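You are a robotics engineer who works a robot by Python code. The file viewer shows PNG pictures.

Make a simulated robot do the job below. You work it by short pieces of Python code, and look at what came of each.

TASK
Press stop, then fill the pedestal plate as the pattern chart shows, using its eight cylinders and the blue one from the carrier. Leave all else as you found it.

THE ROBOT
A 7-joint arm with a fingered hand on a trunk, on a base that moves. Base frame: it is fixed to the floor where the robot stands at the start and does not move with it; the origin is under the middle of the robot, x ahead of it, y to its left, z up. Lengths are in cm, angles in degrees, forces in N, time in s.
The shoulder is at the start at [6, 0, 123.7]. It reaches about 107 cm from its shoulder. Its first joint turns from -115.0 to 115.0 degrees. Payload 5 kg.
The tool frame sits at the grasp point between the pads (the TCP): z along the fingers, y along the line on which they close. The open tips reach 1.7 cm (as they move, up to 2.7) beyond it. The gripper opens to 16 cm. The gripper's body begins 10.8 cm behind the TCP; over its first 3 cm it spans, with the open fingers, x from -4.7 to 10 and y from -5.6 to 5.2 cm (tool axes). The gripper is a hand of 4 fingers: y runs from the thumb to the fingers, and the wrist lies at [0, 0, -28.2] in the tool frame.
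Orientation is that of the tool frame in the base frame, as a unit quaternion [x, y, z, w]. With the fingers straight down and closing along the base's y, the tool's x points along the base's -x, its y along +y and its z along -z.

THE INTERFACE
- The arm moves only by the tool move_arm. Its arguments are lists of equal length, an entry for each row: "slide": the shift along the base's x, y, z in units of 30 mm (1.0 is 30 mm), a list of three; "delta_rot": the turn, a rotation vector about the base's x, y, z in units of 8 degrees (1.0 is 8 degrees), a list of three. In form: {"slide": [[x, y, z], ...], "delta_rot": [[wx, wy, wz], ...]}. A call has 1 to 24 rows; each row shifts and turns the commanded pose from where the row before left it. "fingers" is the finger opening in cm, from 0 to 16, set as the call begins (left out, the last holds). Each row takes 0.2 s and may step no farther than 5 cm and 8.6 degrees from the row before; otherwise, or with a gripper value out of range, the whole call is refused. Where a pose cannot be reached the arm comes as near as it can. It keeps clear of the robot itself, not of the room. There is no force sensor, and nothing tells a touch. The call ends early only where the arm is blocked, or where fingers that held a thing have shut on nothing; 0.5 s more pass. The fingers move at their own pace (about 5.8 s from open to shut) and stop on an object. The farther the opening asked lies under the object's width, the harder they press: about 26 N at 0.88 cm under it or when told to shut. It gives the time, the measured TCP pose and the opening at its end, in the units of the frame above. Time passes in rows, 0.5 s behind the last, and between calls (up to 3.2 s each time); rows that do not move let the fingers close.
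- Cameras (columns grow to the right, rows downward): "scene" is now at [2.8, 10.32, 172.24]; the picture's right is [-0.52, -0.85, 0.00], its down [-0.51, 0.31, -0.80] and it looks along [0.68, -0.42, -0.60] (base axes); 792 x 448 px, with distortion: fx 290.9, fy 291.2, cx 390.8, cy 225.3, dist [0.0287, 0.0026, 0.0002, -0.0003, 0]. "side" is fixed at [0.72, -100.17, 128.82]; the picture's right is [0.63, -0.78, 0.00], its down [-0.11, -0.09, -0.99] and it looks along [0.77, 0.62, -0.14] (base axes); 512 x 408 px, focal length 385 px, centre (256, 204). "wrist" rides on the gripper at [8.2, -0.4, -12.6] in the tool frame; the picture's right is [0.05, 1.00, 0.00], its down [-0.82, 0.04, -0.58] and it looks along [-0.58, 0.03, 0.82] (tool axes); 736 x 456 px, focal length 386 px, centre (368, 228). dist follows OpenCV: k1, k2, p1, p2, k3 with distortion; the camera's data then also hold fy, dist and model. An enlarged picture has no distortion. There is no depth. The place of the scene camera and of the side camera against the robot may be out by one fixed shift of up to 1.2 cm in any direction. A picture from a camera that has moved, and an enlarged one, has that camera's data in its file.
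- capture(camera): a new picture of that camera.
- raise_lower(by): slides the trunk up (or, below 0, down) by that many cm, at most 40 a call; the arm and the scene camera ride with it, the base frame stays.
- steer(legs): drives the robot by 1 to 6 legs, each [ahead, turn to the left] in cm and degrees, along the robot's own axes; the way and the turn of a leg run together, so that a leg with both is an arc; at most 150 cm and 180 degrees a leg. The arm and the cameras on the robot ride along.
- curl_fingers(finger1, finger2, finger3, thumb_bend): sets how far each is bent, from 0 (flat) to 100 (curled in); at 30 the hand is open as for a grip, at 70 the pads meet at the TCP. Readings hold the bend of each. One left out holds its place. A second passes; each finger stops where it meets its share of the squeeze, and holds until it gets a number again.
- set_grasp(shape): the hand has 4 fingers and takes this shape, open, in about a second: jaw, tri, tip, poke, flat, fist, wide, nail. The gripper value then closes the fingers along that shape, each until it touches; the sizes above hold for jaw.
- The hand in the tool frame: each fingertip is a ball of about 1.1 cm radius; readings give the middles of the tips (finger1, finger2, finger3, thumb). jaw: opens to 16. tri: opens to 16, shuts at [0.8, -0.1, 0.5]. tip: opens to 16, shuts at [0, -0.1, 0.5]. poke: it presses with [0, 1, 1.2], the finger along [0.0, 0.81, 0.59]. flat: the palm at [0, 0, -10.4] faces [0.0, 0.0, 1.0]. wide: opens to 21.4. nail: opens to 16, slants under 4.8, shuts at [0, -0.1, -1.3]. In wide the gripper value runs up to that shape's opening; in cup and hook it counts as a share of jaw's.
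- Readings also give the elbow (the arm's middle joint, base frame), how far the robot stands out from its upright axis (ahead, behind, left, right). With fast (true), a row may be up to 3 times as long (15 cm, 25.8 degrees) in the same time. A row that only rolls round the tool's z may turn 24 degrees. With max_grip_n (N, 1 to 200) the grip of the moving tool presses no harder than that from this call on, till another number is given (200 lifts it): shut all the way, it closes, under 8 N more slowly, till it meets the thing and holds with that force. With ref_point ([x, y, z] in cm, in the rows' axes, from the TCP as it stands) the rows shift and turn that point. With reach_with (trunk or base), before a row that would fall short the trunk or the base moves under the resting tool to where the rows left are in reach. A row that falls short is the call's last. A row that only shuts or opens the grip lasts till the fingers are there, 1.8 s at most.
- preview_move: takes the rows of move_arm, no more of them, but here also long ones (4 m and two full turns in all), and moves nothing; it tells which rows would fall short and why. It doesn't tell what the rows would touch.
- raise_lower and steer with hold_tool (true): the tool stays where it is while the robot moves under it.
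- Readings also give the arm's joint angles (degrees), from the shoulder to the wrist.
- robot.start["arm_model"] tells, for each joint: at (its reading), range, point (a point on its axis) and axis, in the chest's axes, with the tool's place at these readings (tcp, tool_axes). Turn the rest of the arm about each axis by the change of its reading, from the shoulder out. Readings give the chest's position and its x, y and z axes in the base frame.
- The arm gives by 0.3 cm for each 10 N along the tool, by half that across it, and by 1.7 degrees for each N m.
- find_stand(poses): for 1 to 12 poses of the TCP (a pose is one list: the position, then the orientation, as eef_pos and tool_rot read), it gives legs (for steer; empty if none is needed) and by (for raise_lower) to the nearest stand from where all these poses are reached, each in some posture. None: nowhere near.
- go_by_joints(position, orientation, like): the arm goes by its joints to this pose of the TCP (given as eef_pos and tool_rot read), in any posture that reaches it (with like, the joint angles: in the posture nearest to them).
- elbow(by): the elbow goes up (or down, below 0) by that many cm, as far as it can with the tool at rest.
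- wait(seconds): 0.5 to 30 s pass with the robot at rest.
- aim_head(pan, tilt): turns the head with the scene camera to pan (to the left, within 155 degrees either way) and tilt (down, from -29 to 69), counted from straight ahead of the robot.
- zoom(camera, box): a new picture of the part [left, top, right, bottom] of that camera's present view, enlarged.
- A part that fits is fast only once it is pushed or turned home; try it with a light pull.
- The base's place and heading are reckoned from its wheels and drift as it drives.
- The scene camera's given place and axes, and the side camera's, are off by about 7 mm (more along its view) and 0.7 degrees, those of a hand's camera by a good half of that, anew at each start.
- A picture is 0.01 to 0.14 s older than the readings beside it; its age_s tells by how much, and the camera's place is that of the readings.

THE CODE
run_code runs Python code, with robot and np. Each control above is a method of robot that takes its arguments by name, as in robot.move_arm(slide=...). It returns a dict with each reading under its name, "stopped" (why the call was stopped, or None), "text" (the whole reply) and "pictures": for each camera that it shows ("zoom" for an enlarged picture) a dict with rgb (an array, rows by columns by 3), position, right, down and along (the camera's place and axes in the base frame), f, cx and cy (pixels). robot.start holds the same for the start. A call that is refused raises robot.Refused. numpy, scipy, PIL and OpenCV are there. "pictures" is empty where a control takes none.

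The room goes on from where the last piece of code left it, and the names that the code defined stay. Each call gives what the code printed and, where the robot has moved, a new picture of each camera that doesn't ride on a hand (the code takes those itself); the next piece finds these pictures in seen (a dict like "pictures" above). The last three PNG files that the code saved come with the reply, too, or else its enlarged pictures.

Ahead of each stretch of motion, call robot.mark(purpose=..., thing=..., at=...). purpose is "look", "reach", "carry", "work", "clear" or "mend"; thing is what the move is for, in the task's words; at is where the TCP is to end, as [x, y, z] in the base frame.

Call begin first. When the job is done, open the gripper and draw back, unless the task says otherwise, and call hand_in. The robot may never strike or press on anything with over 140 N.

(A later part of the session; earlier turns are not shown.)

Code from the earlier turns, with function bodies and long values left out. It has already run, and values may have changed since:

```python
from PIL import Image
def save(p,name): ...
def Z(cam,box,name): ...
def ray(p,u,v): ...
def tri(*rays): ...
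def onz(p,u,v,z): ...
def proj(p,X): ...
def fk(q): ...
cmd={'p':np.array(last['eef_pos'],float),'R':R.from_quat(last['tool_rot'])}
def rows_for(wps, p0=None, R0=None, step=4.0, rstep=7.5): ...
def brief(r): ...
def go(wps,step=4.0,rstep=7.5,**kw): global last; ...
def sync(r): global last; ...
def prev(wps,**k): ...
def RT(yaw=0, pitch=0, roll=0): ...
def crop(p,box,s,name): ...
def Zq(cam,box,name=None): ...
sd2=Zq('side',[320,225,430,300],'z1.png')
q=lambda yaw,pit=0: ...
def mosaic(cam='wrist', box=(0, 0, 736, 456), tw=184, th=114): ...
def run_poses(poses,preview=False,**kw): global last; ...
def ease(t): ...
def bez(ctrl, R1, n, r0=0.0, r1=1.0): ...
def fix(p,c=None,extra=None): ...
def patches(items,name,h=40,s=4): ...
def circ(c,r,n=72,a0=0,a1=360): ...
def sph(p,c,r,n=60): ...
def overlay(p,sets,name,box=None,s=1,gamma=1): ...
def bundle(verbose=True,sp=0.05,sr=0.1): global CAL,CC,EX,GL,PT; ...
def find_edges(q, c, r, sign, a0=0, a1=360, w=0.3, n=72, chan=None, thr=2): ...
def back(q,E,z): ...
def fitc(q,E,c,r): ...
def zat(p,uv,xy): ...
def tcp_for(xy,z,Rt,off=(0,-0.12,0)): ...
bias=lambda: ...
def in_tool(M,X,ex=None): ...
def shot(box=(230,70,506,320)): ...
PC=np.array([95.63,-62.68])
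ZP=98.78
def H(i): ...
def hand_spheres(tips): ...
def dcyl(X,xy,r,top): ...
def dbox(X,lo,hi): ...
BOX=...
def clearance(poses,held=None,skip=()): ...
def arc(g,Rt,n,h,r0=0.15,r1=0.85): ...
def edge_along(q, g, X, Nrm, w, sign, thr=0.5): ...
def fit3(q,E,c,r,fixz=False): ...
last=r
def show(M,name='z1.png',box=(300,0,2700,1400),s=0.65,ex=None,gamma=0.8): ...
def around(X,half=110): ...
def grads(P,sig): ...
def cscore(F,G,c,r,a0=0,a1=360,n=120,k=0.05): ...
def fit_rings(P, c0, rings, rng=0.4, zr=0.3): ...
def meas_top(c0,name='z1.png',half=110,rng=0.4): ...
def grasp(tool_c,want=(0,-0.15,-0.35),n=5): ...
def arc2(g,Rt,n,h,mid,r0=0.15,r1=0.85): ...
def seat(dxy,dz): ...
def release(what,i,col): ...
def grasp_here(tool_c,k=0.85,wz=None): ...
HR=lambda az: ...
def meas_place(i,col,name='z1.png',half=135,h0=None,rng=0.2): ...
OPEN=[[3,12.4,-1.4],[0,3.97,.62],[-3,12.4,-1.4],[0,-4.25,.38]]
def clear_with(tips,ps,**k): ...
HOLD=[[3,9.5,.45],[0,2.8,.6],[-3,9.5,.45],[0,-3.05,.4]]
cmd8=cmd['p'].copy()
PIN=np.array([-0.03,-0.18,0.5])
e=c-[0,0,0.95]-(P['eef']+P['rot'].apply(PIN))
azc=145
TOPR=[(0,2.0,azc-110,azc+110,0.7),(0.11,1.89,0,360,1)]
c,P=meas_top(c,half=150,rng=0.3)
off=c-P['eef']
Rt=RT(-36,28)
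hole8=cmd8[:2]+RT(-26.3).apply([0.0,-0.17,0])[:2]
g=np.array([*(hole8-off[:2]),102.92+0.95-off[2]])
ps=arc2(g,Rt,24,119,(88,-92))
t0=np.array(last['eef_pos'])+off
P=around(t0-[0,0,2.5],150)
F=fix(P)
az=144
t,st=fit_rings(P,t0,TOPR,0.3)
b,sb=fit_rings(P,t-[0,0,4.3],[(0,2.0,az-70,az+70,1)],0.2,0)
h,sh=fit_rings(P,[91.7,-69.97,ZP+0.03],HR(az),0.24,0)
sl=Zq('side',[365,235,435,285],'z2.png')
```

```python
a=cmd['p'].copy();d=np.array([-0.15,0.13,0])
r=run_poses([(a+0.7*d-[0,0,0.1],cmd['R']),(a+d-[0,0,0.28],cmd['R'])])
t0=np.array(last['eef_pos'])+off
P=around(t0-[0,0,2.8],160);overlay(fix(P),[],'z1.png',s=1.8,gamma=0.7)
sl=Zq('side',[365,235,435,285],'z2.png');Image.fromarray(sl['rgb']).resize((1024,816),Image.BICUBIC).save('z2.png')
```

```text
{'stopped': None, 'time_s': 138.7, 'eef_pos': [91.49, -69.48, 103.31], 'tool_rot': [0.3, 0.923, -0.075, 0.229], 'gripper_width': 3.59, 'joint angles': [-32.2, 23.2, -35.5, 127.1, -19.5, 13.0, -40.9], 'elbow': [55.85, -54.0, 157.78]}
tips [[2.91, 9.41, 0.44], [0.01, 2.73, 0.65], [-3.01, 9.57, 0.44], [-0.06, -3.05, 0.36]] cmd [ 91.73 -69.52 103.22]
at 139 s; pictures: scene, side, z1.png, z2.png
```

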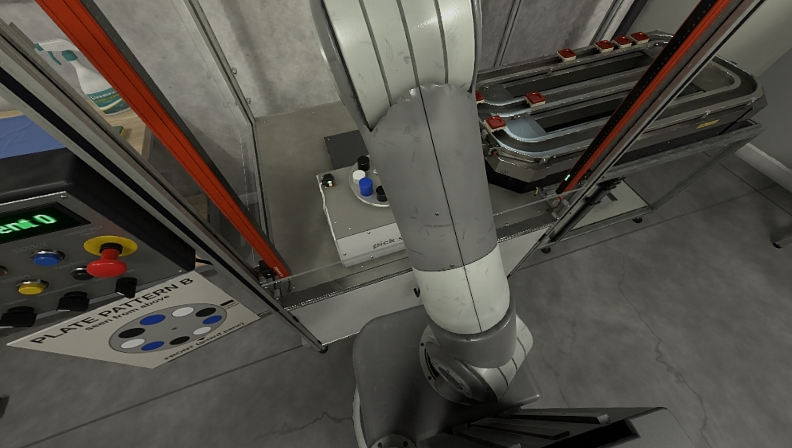

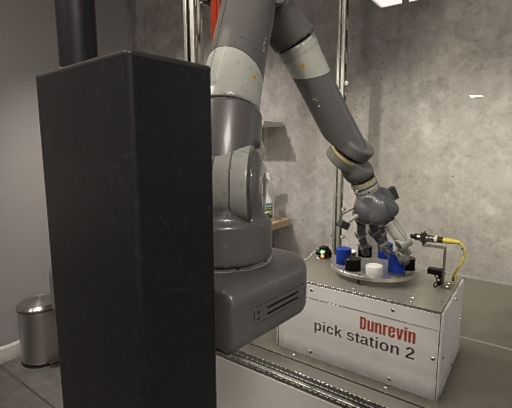

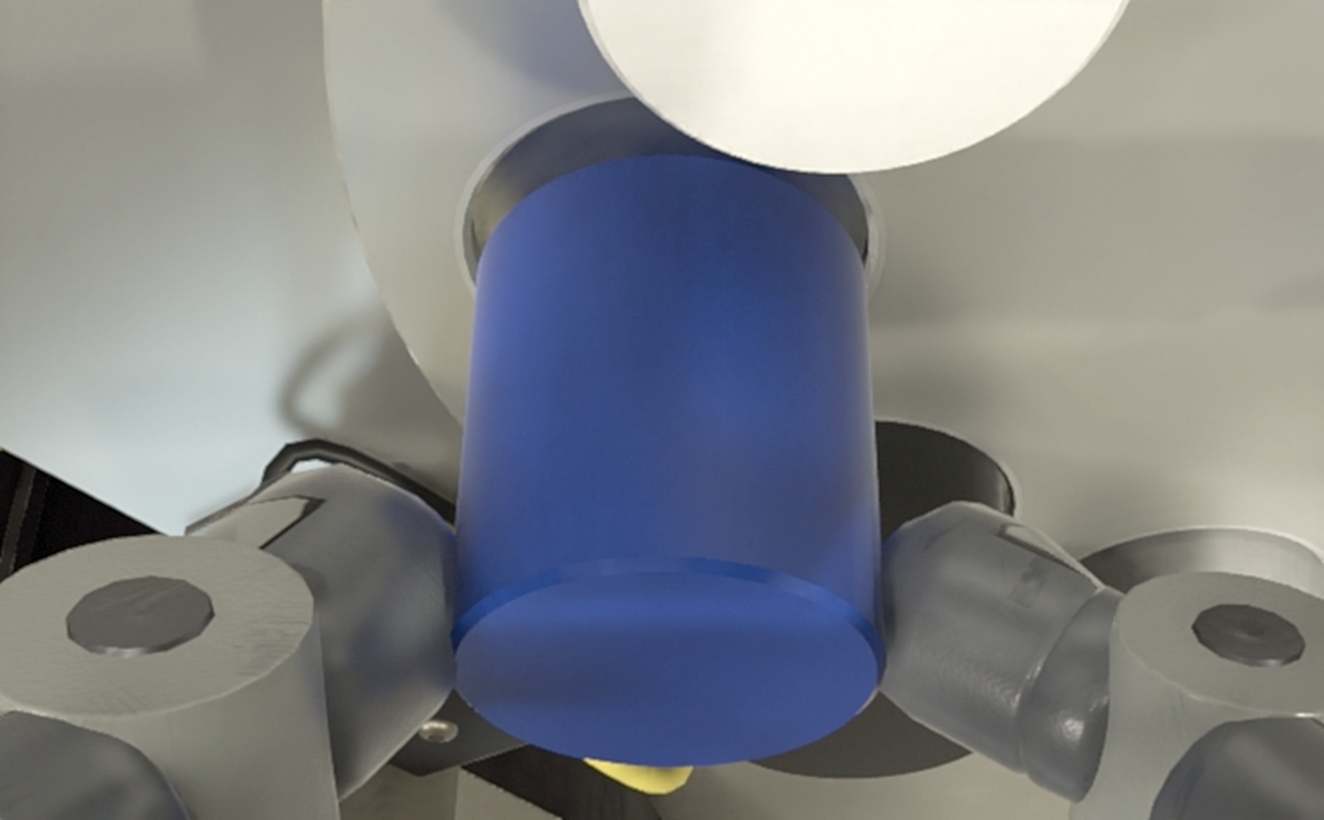

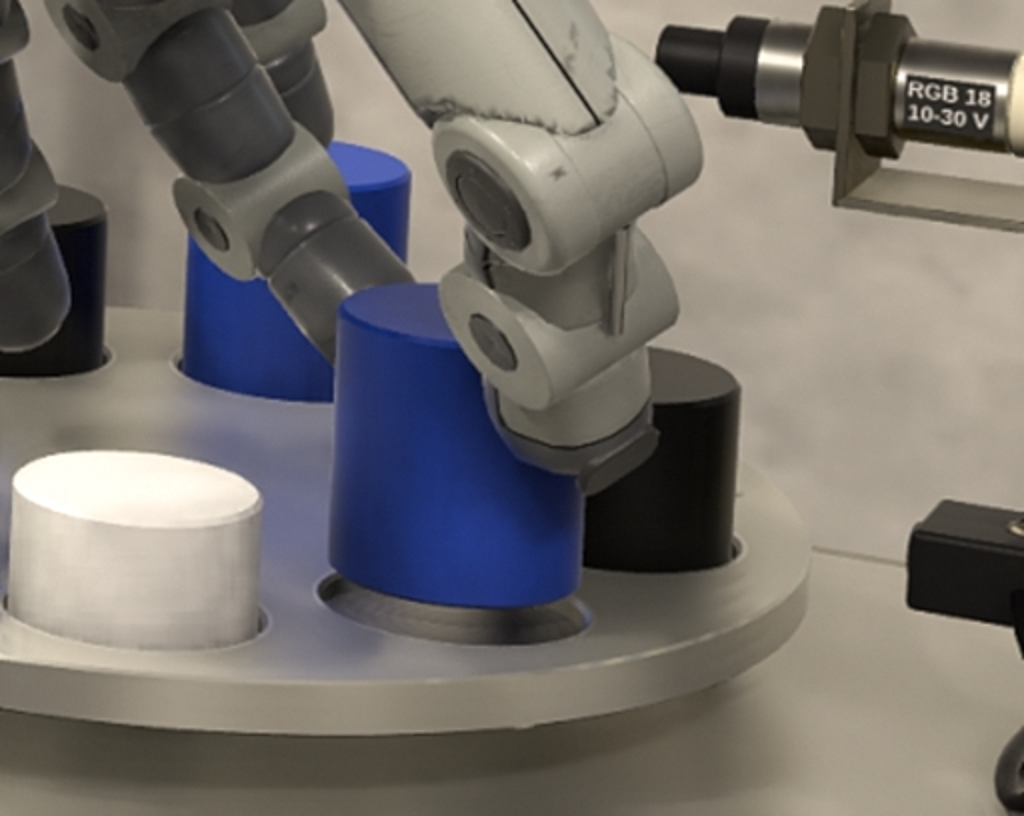

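```python
r=run_poses(bez([cmd['p']-[0,0,0.8]],None,3))
t0=np.array(last['eef_pos'])+off
P=around(t0-[0,0,2.8],160);overlay(fix(P),[],'z1.png',s=1.8,gamma=0.7)
sl=Zq('side',[365,235,435,285],'z2.png');Image.fromarray(sl['rgb']).resize((1024,816),Image.BICUBIC).save('z2.png')
far=np.array([92.5,-69.9])+1.9*np.array([.95,.31])
print('black top before',zat(sd2,(356,190.3),far),'blue now',zat(sl,(215,166),far))
print(sl['rgb'][155:180,205:212].mean(axis=1).astype(int).T)
```

```text
{'stopped': None, 'time_s': 139.6, 'eef_pos': [91.41, -69.73, 102.3], 'tool_rot': [0.3, 0.923, -0.075, 0.229], 'gripper_width': 3.59, 'joint angles': [-31.6, 24.4, -34.9, 127.1, -18.9, 11.6, -40.4], 'elbow': [56.44, -54.29, 157.74]}
tips [[2.91, 9.41, 0.44], [0.01, 2.73, 0.65], [-3.01, 9.57, 0.44], [-0.06, -3.05, 0.36]] cmd [ 91.73 -69.52 102.42]
black top before [ 94.23 -69.09 101.91] blue now [ 94.06 -68.58 103.06]
[[169 169 166 160 153 145 138 133 116  89  70  68  68  68  68  67  68  68
   69  69  68  68  68  67  67]
 [157 157 155 150 143 136 131 127 113  89  73  72  72  73  72  72  71  72
   73  73  72  72  72  71  71]
 [143 144 143 138 132 126 122 123 121 113 110 114 115 115 114 112 111 111
  112 112 112 111 110 109 109]]
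at 140 s; pictures: scene, side, z1.png, z2.png
```

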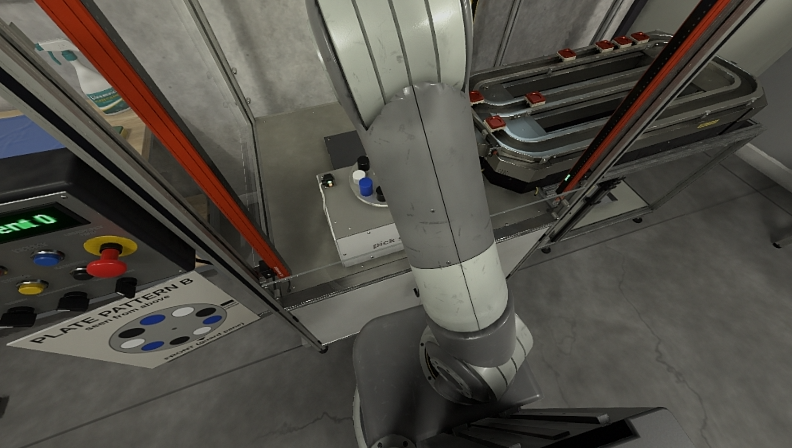

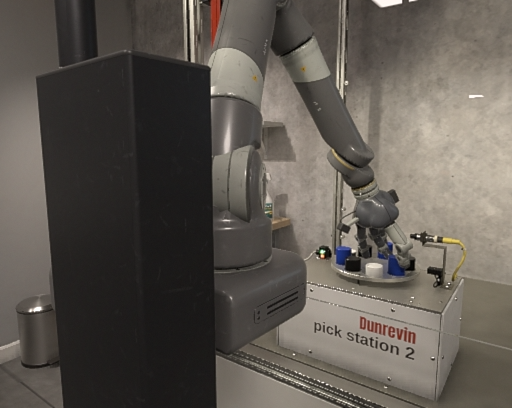

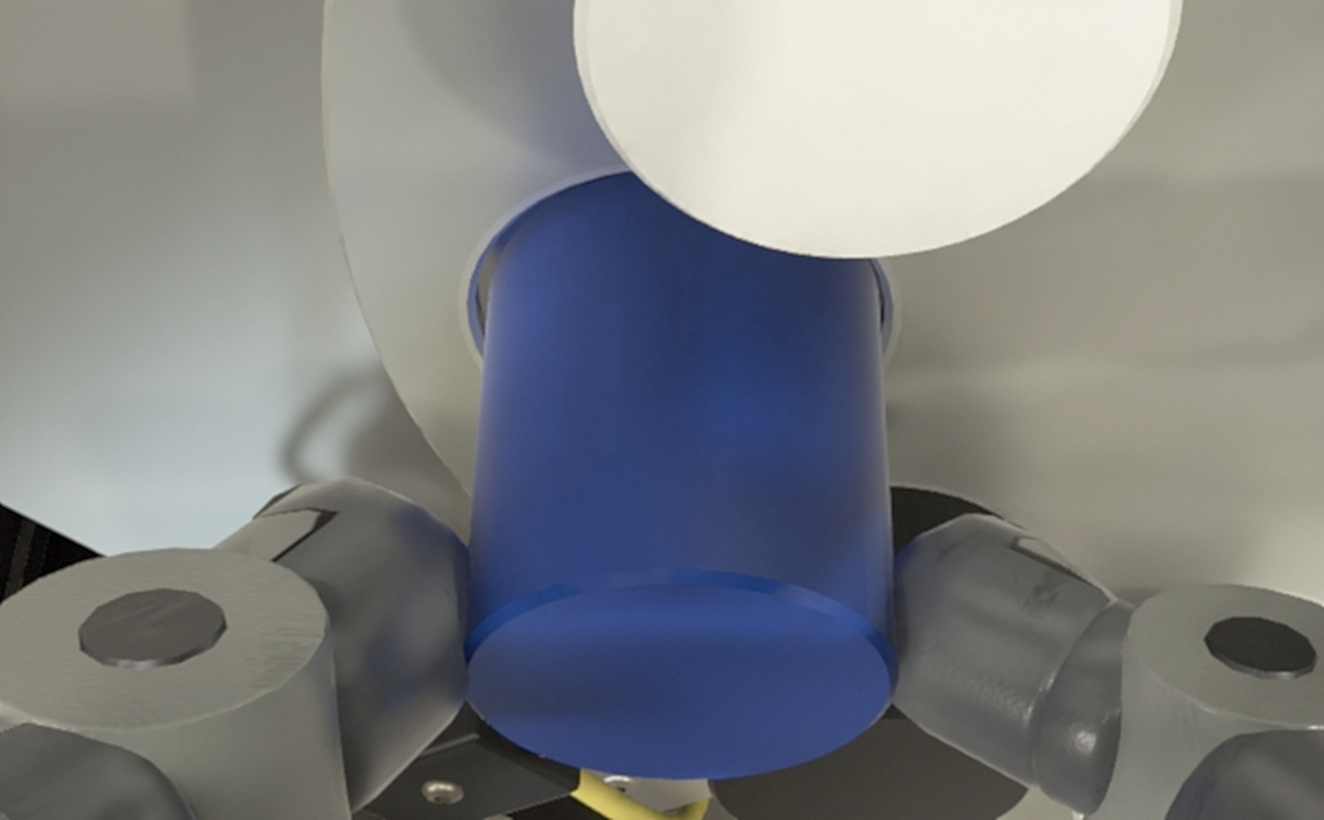

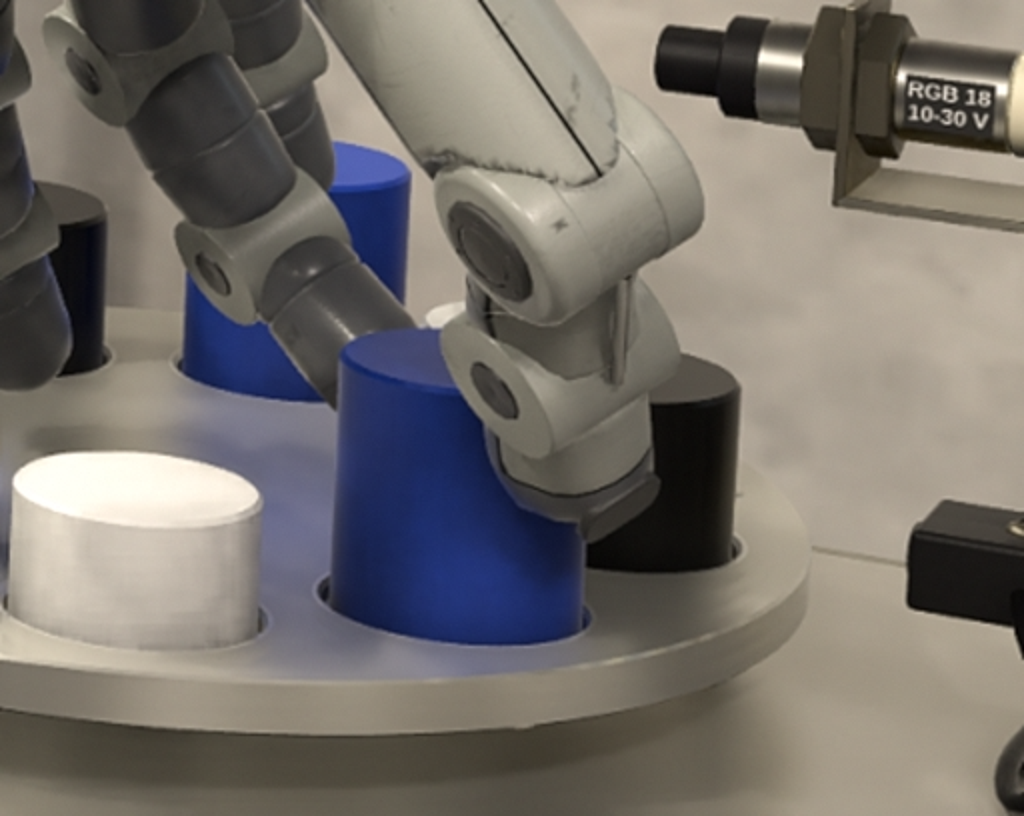

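```python
r=release('blue cylinder in the front-right pocket',8,'b')
a=cmd['p'].copy();g=np.array([67,-68,120.]);Rt=RT(-10,0)
ps=bez([a+[0,0,8],a+[0,0,17],[78,-68,120],g],Rt,19,0.25,1.0)
m=clear_with(OPEN,ps);clear_with([[3,12.4,-1.4],[0,7,.6],[-3,12.4,-1.4],[0,-7,.4]],ps);run_poses(ps,preview=True)
```

```text
{'stopped': None, 'time_s': 141.1, 'eef_pos': [91.4, -69.73, 102.31], 'tool_rot': [0.3, 0.923, -0.075, 0.23], 'gripper_width': 5.79, 'joint angles': [-31.6, 24.4, -35.0, 127.2, -18.9, 11.6, -40.4], 'elbow': [56.44, -54.29, 157.74]}
tips [[2.97, 12.01, -0.99], [0.05, 4.02, 0.74], [-2.97, 12.44, -1.45], [0.0, -4.18, 0.44]] cmd [ 91.73 -69.52 102.42]
clear [('hand-4', 0.67), ('hand-8', 0.91), ('hand-5', 1.06), ('hand-2', 1.63), ('hand-0', 1.9)]
clear [('hand-4', 0.67), ('hand-5', 1.06), ('hand-2', 1.63), ('hand-3', 2.16), ('hand-0', 3.46)]
19 max step 2.355814346102728 3.327325485869027 every row is in reach
fingertips at the last pose, as now bent (base frame): [[65.8, -55.7, 121.0], [67.4, -64.1, 119.3], [71.8, -56.3, 121.4], [66.0, -72.1, 119.6]]
at 141 s; pictures: scene, side
```

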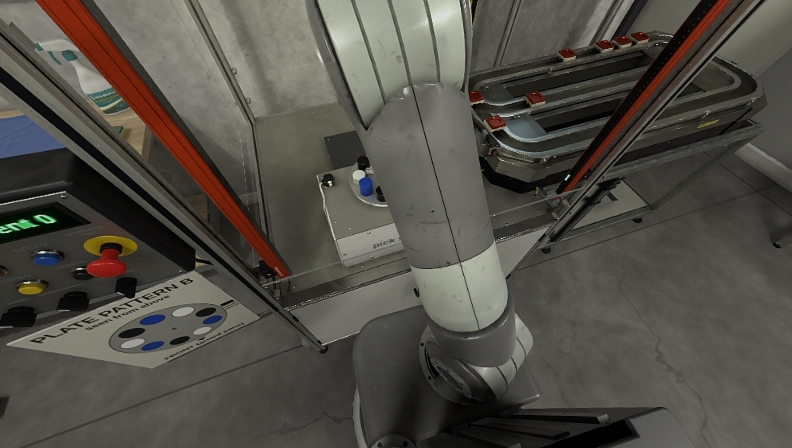

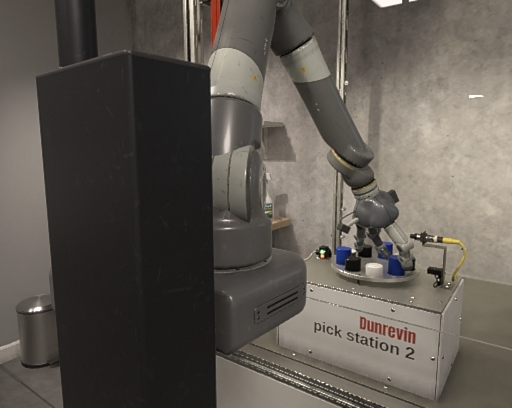

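```python
robot.mark(purpose='clear',thing='pedestal plate',at=g.tolist())
r=run_poses(ps,fingers=16)
n3=Zq('side',[320,225,430,300]);Image.fromarray(np.hstack([sd2['rgb'],n3['rgb']])).resize((1792,714),Image.BICUBIC).save('z2.png')
P=around([*PC,100],150);Image.fromarray(P['rgb'][::-1,::-1]).resize((1325,821),Image.BICUBIC).save('z1.png')
Zq('scene',[0,130,470,400],'z3.png');
```

```text
{'stopped': None, 'time_s': 147.0, 'eef_pos': [66.79, -67.96, 120.18], 'tool_rot': [0.087, 0.996, 0.003, -0.001], 'gripper_width': 15.93, 'joint angles': [-98.7, 35.8, -130.9, 134.3, 2.3, 86.9, -152.8], 'elbow': [39.24, -40.91, 156.39]}
tips [[3.07, 12.04, -1.09], [0.01, 8.95, 0.57], [-3.06, 12.35, -1.54], [0.03, -9.38, 0.4]] cmd [ 67. -68. 120.]
at 147 s; pictures: scene, side, z2.png, z1.png, z3.png
```

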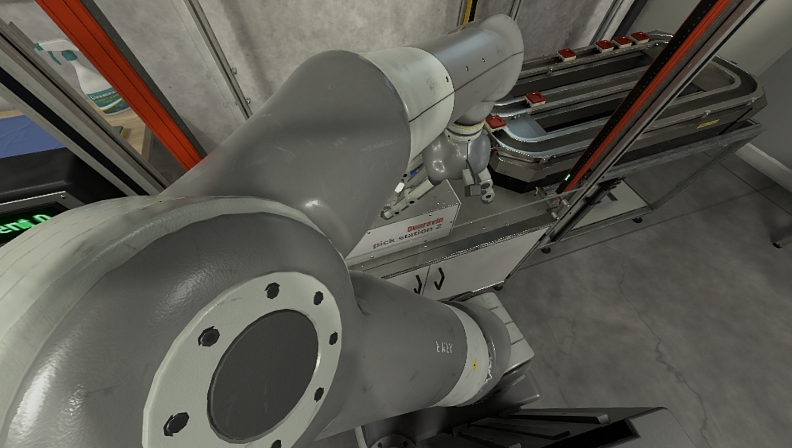

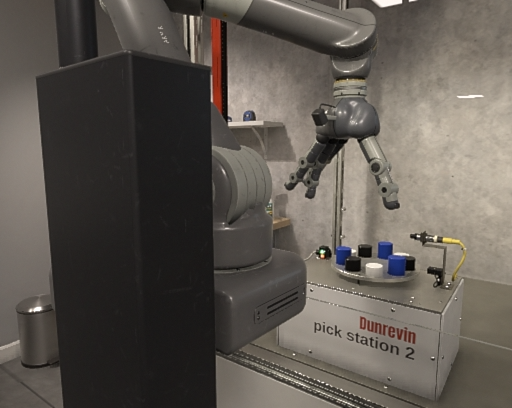

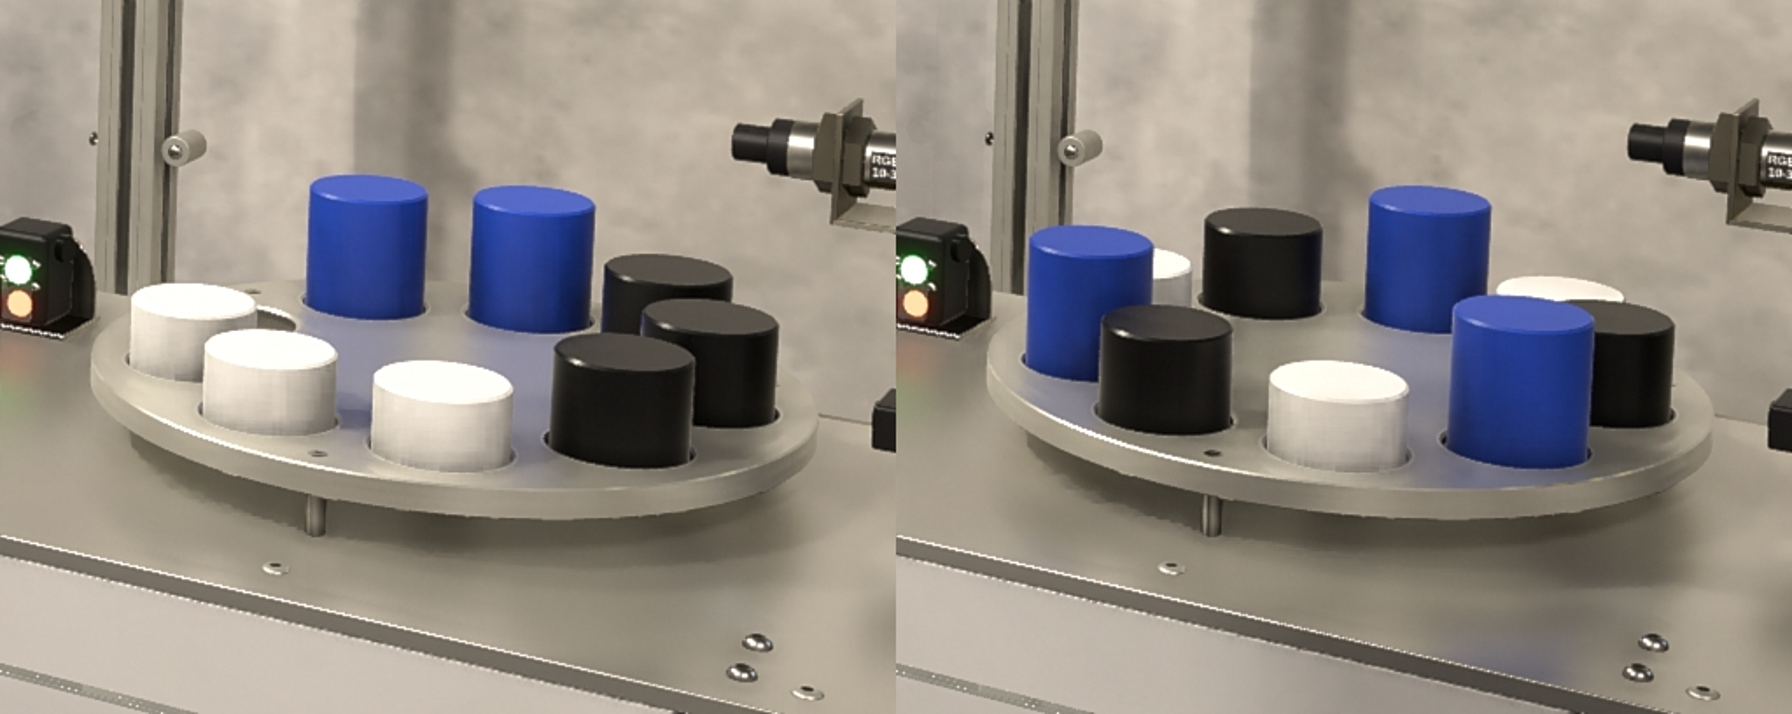

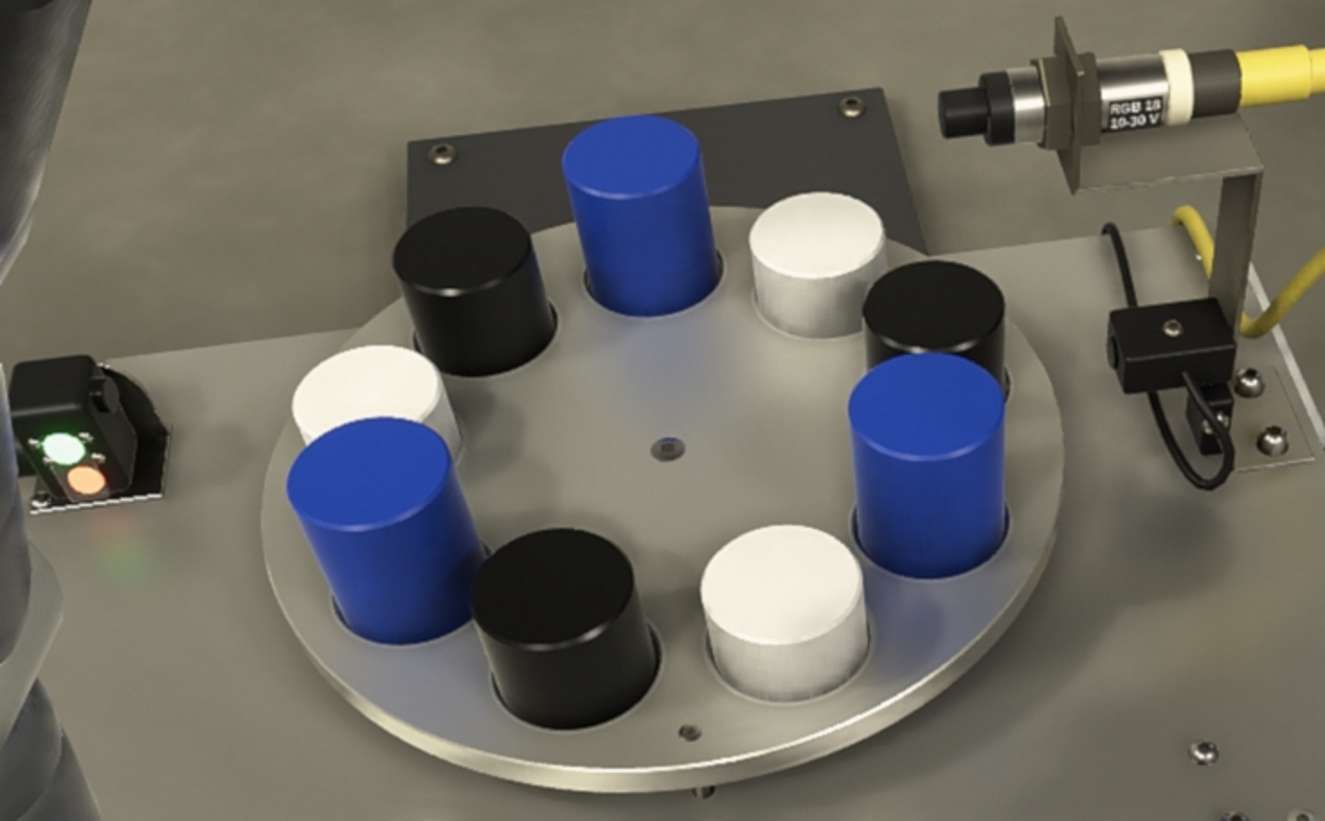

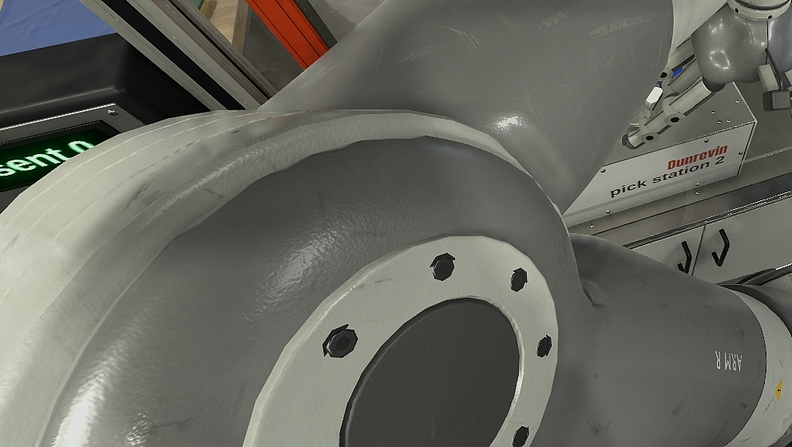

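```python
robot.mark(purpose='look',thing='status display of the cell',at=g.tolist())
r=robot.aim_head(pan=-15,tilt=22); brief(r)
p=robot.capture(camera='scene')['pictures']['scene']
u,v=proj(p,[165,-175,158]);Zq('scene',[u-75,max(0,v-55),u+75,v+55],'z1.png')
u,v=proj(p,[66,-5,137]);print(u,v);Zq('scene',[max(0,u-70),min(v-60,328),max(0,u-70)+170,min(v+60,448)],'z2.png');
```

```text
{'stopped': None, 'time_s': 148.4, 'eef_pos': [66.78, -67.96, 120.19], 'tool_rot': [0.087, 0.996, 0.002, -0.001], 'gripper_width': 15.93, 'joint angles': [-98.7, 35.7, -130.7, 134.3, 2.3, 86.9, -152.7], 'elbow': [39.38, -41.24, 156.52]}
-204.4993177462366 578.4713450989037
at 148 s; pictures: scene, side, z1.png, z2.png
```

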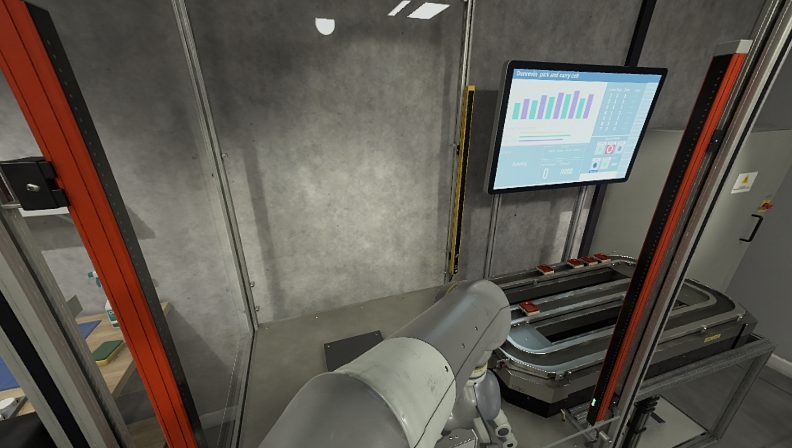

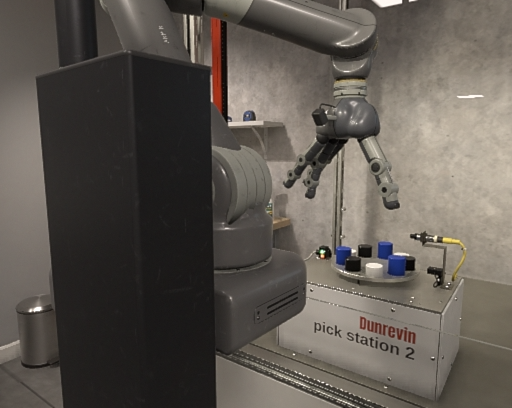

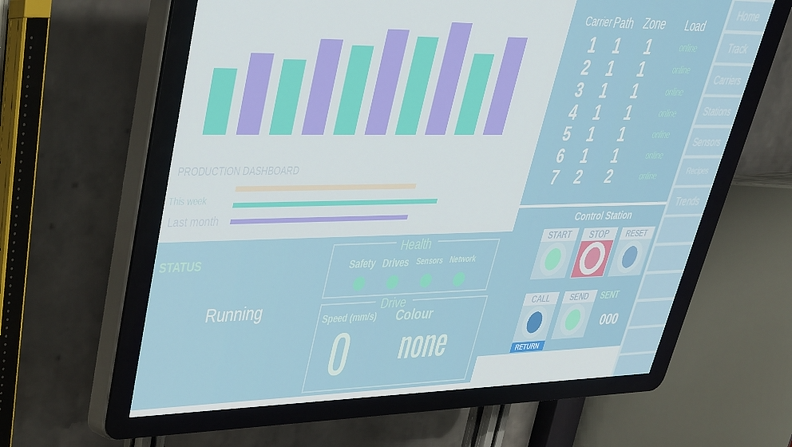

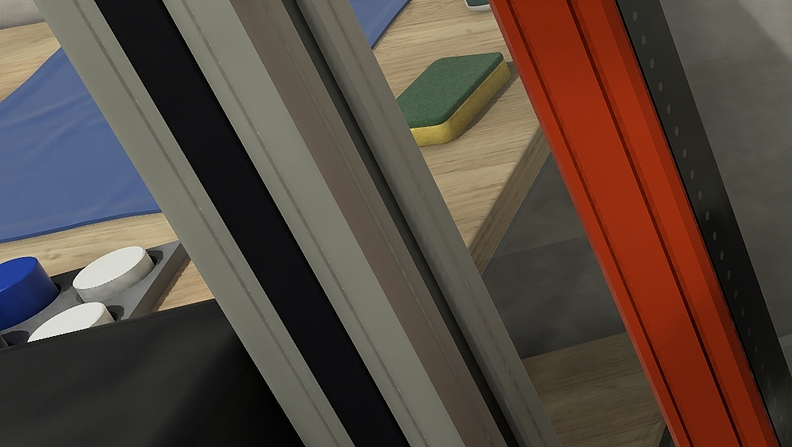

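Request:
hand_in()

```text
Handed in.
```

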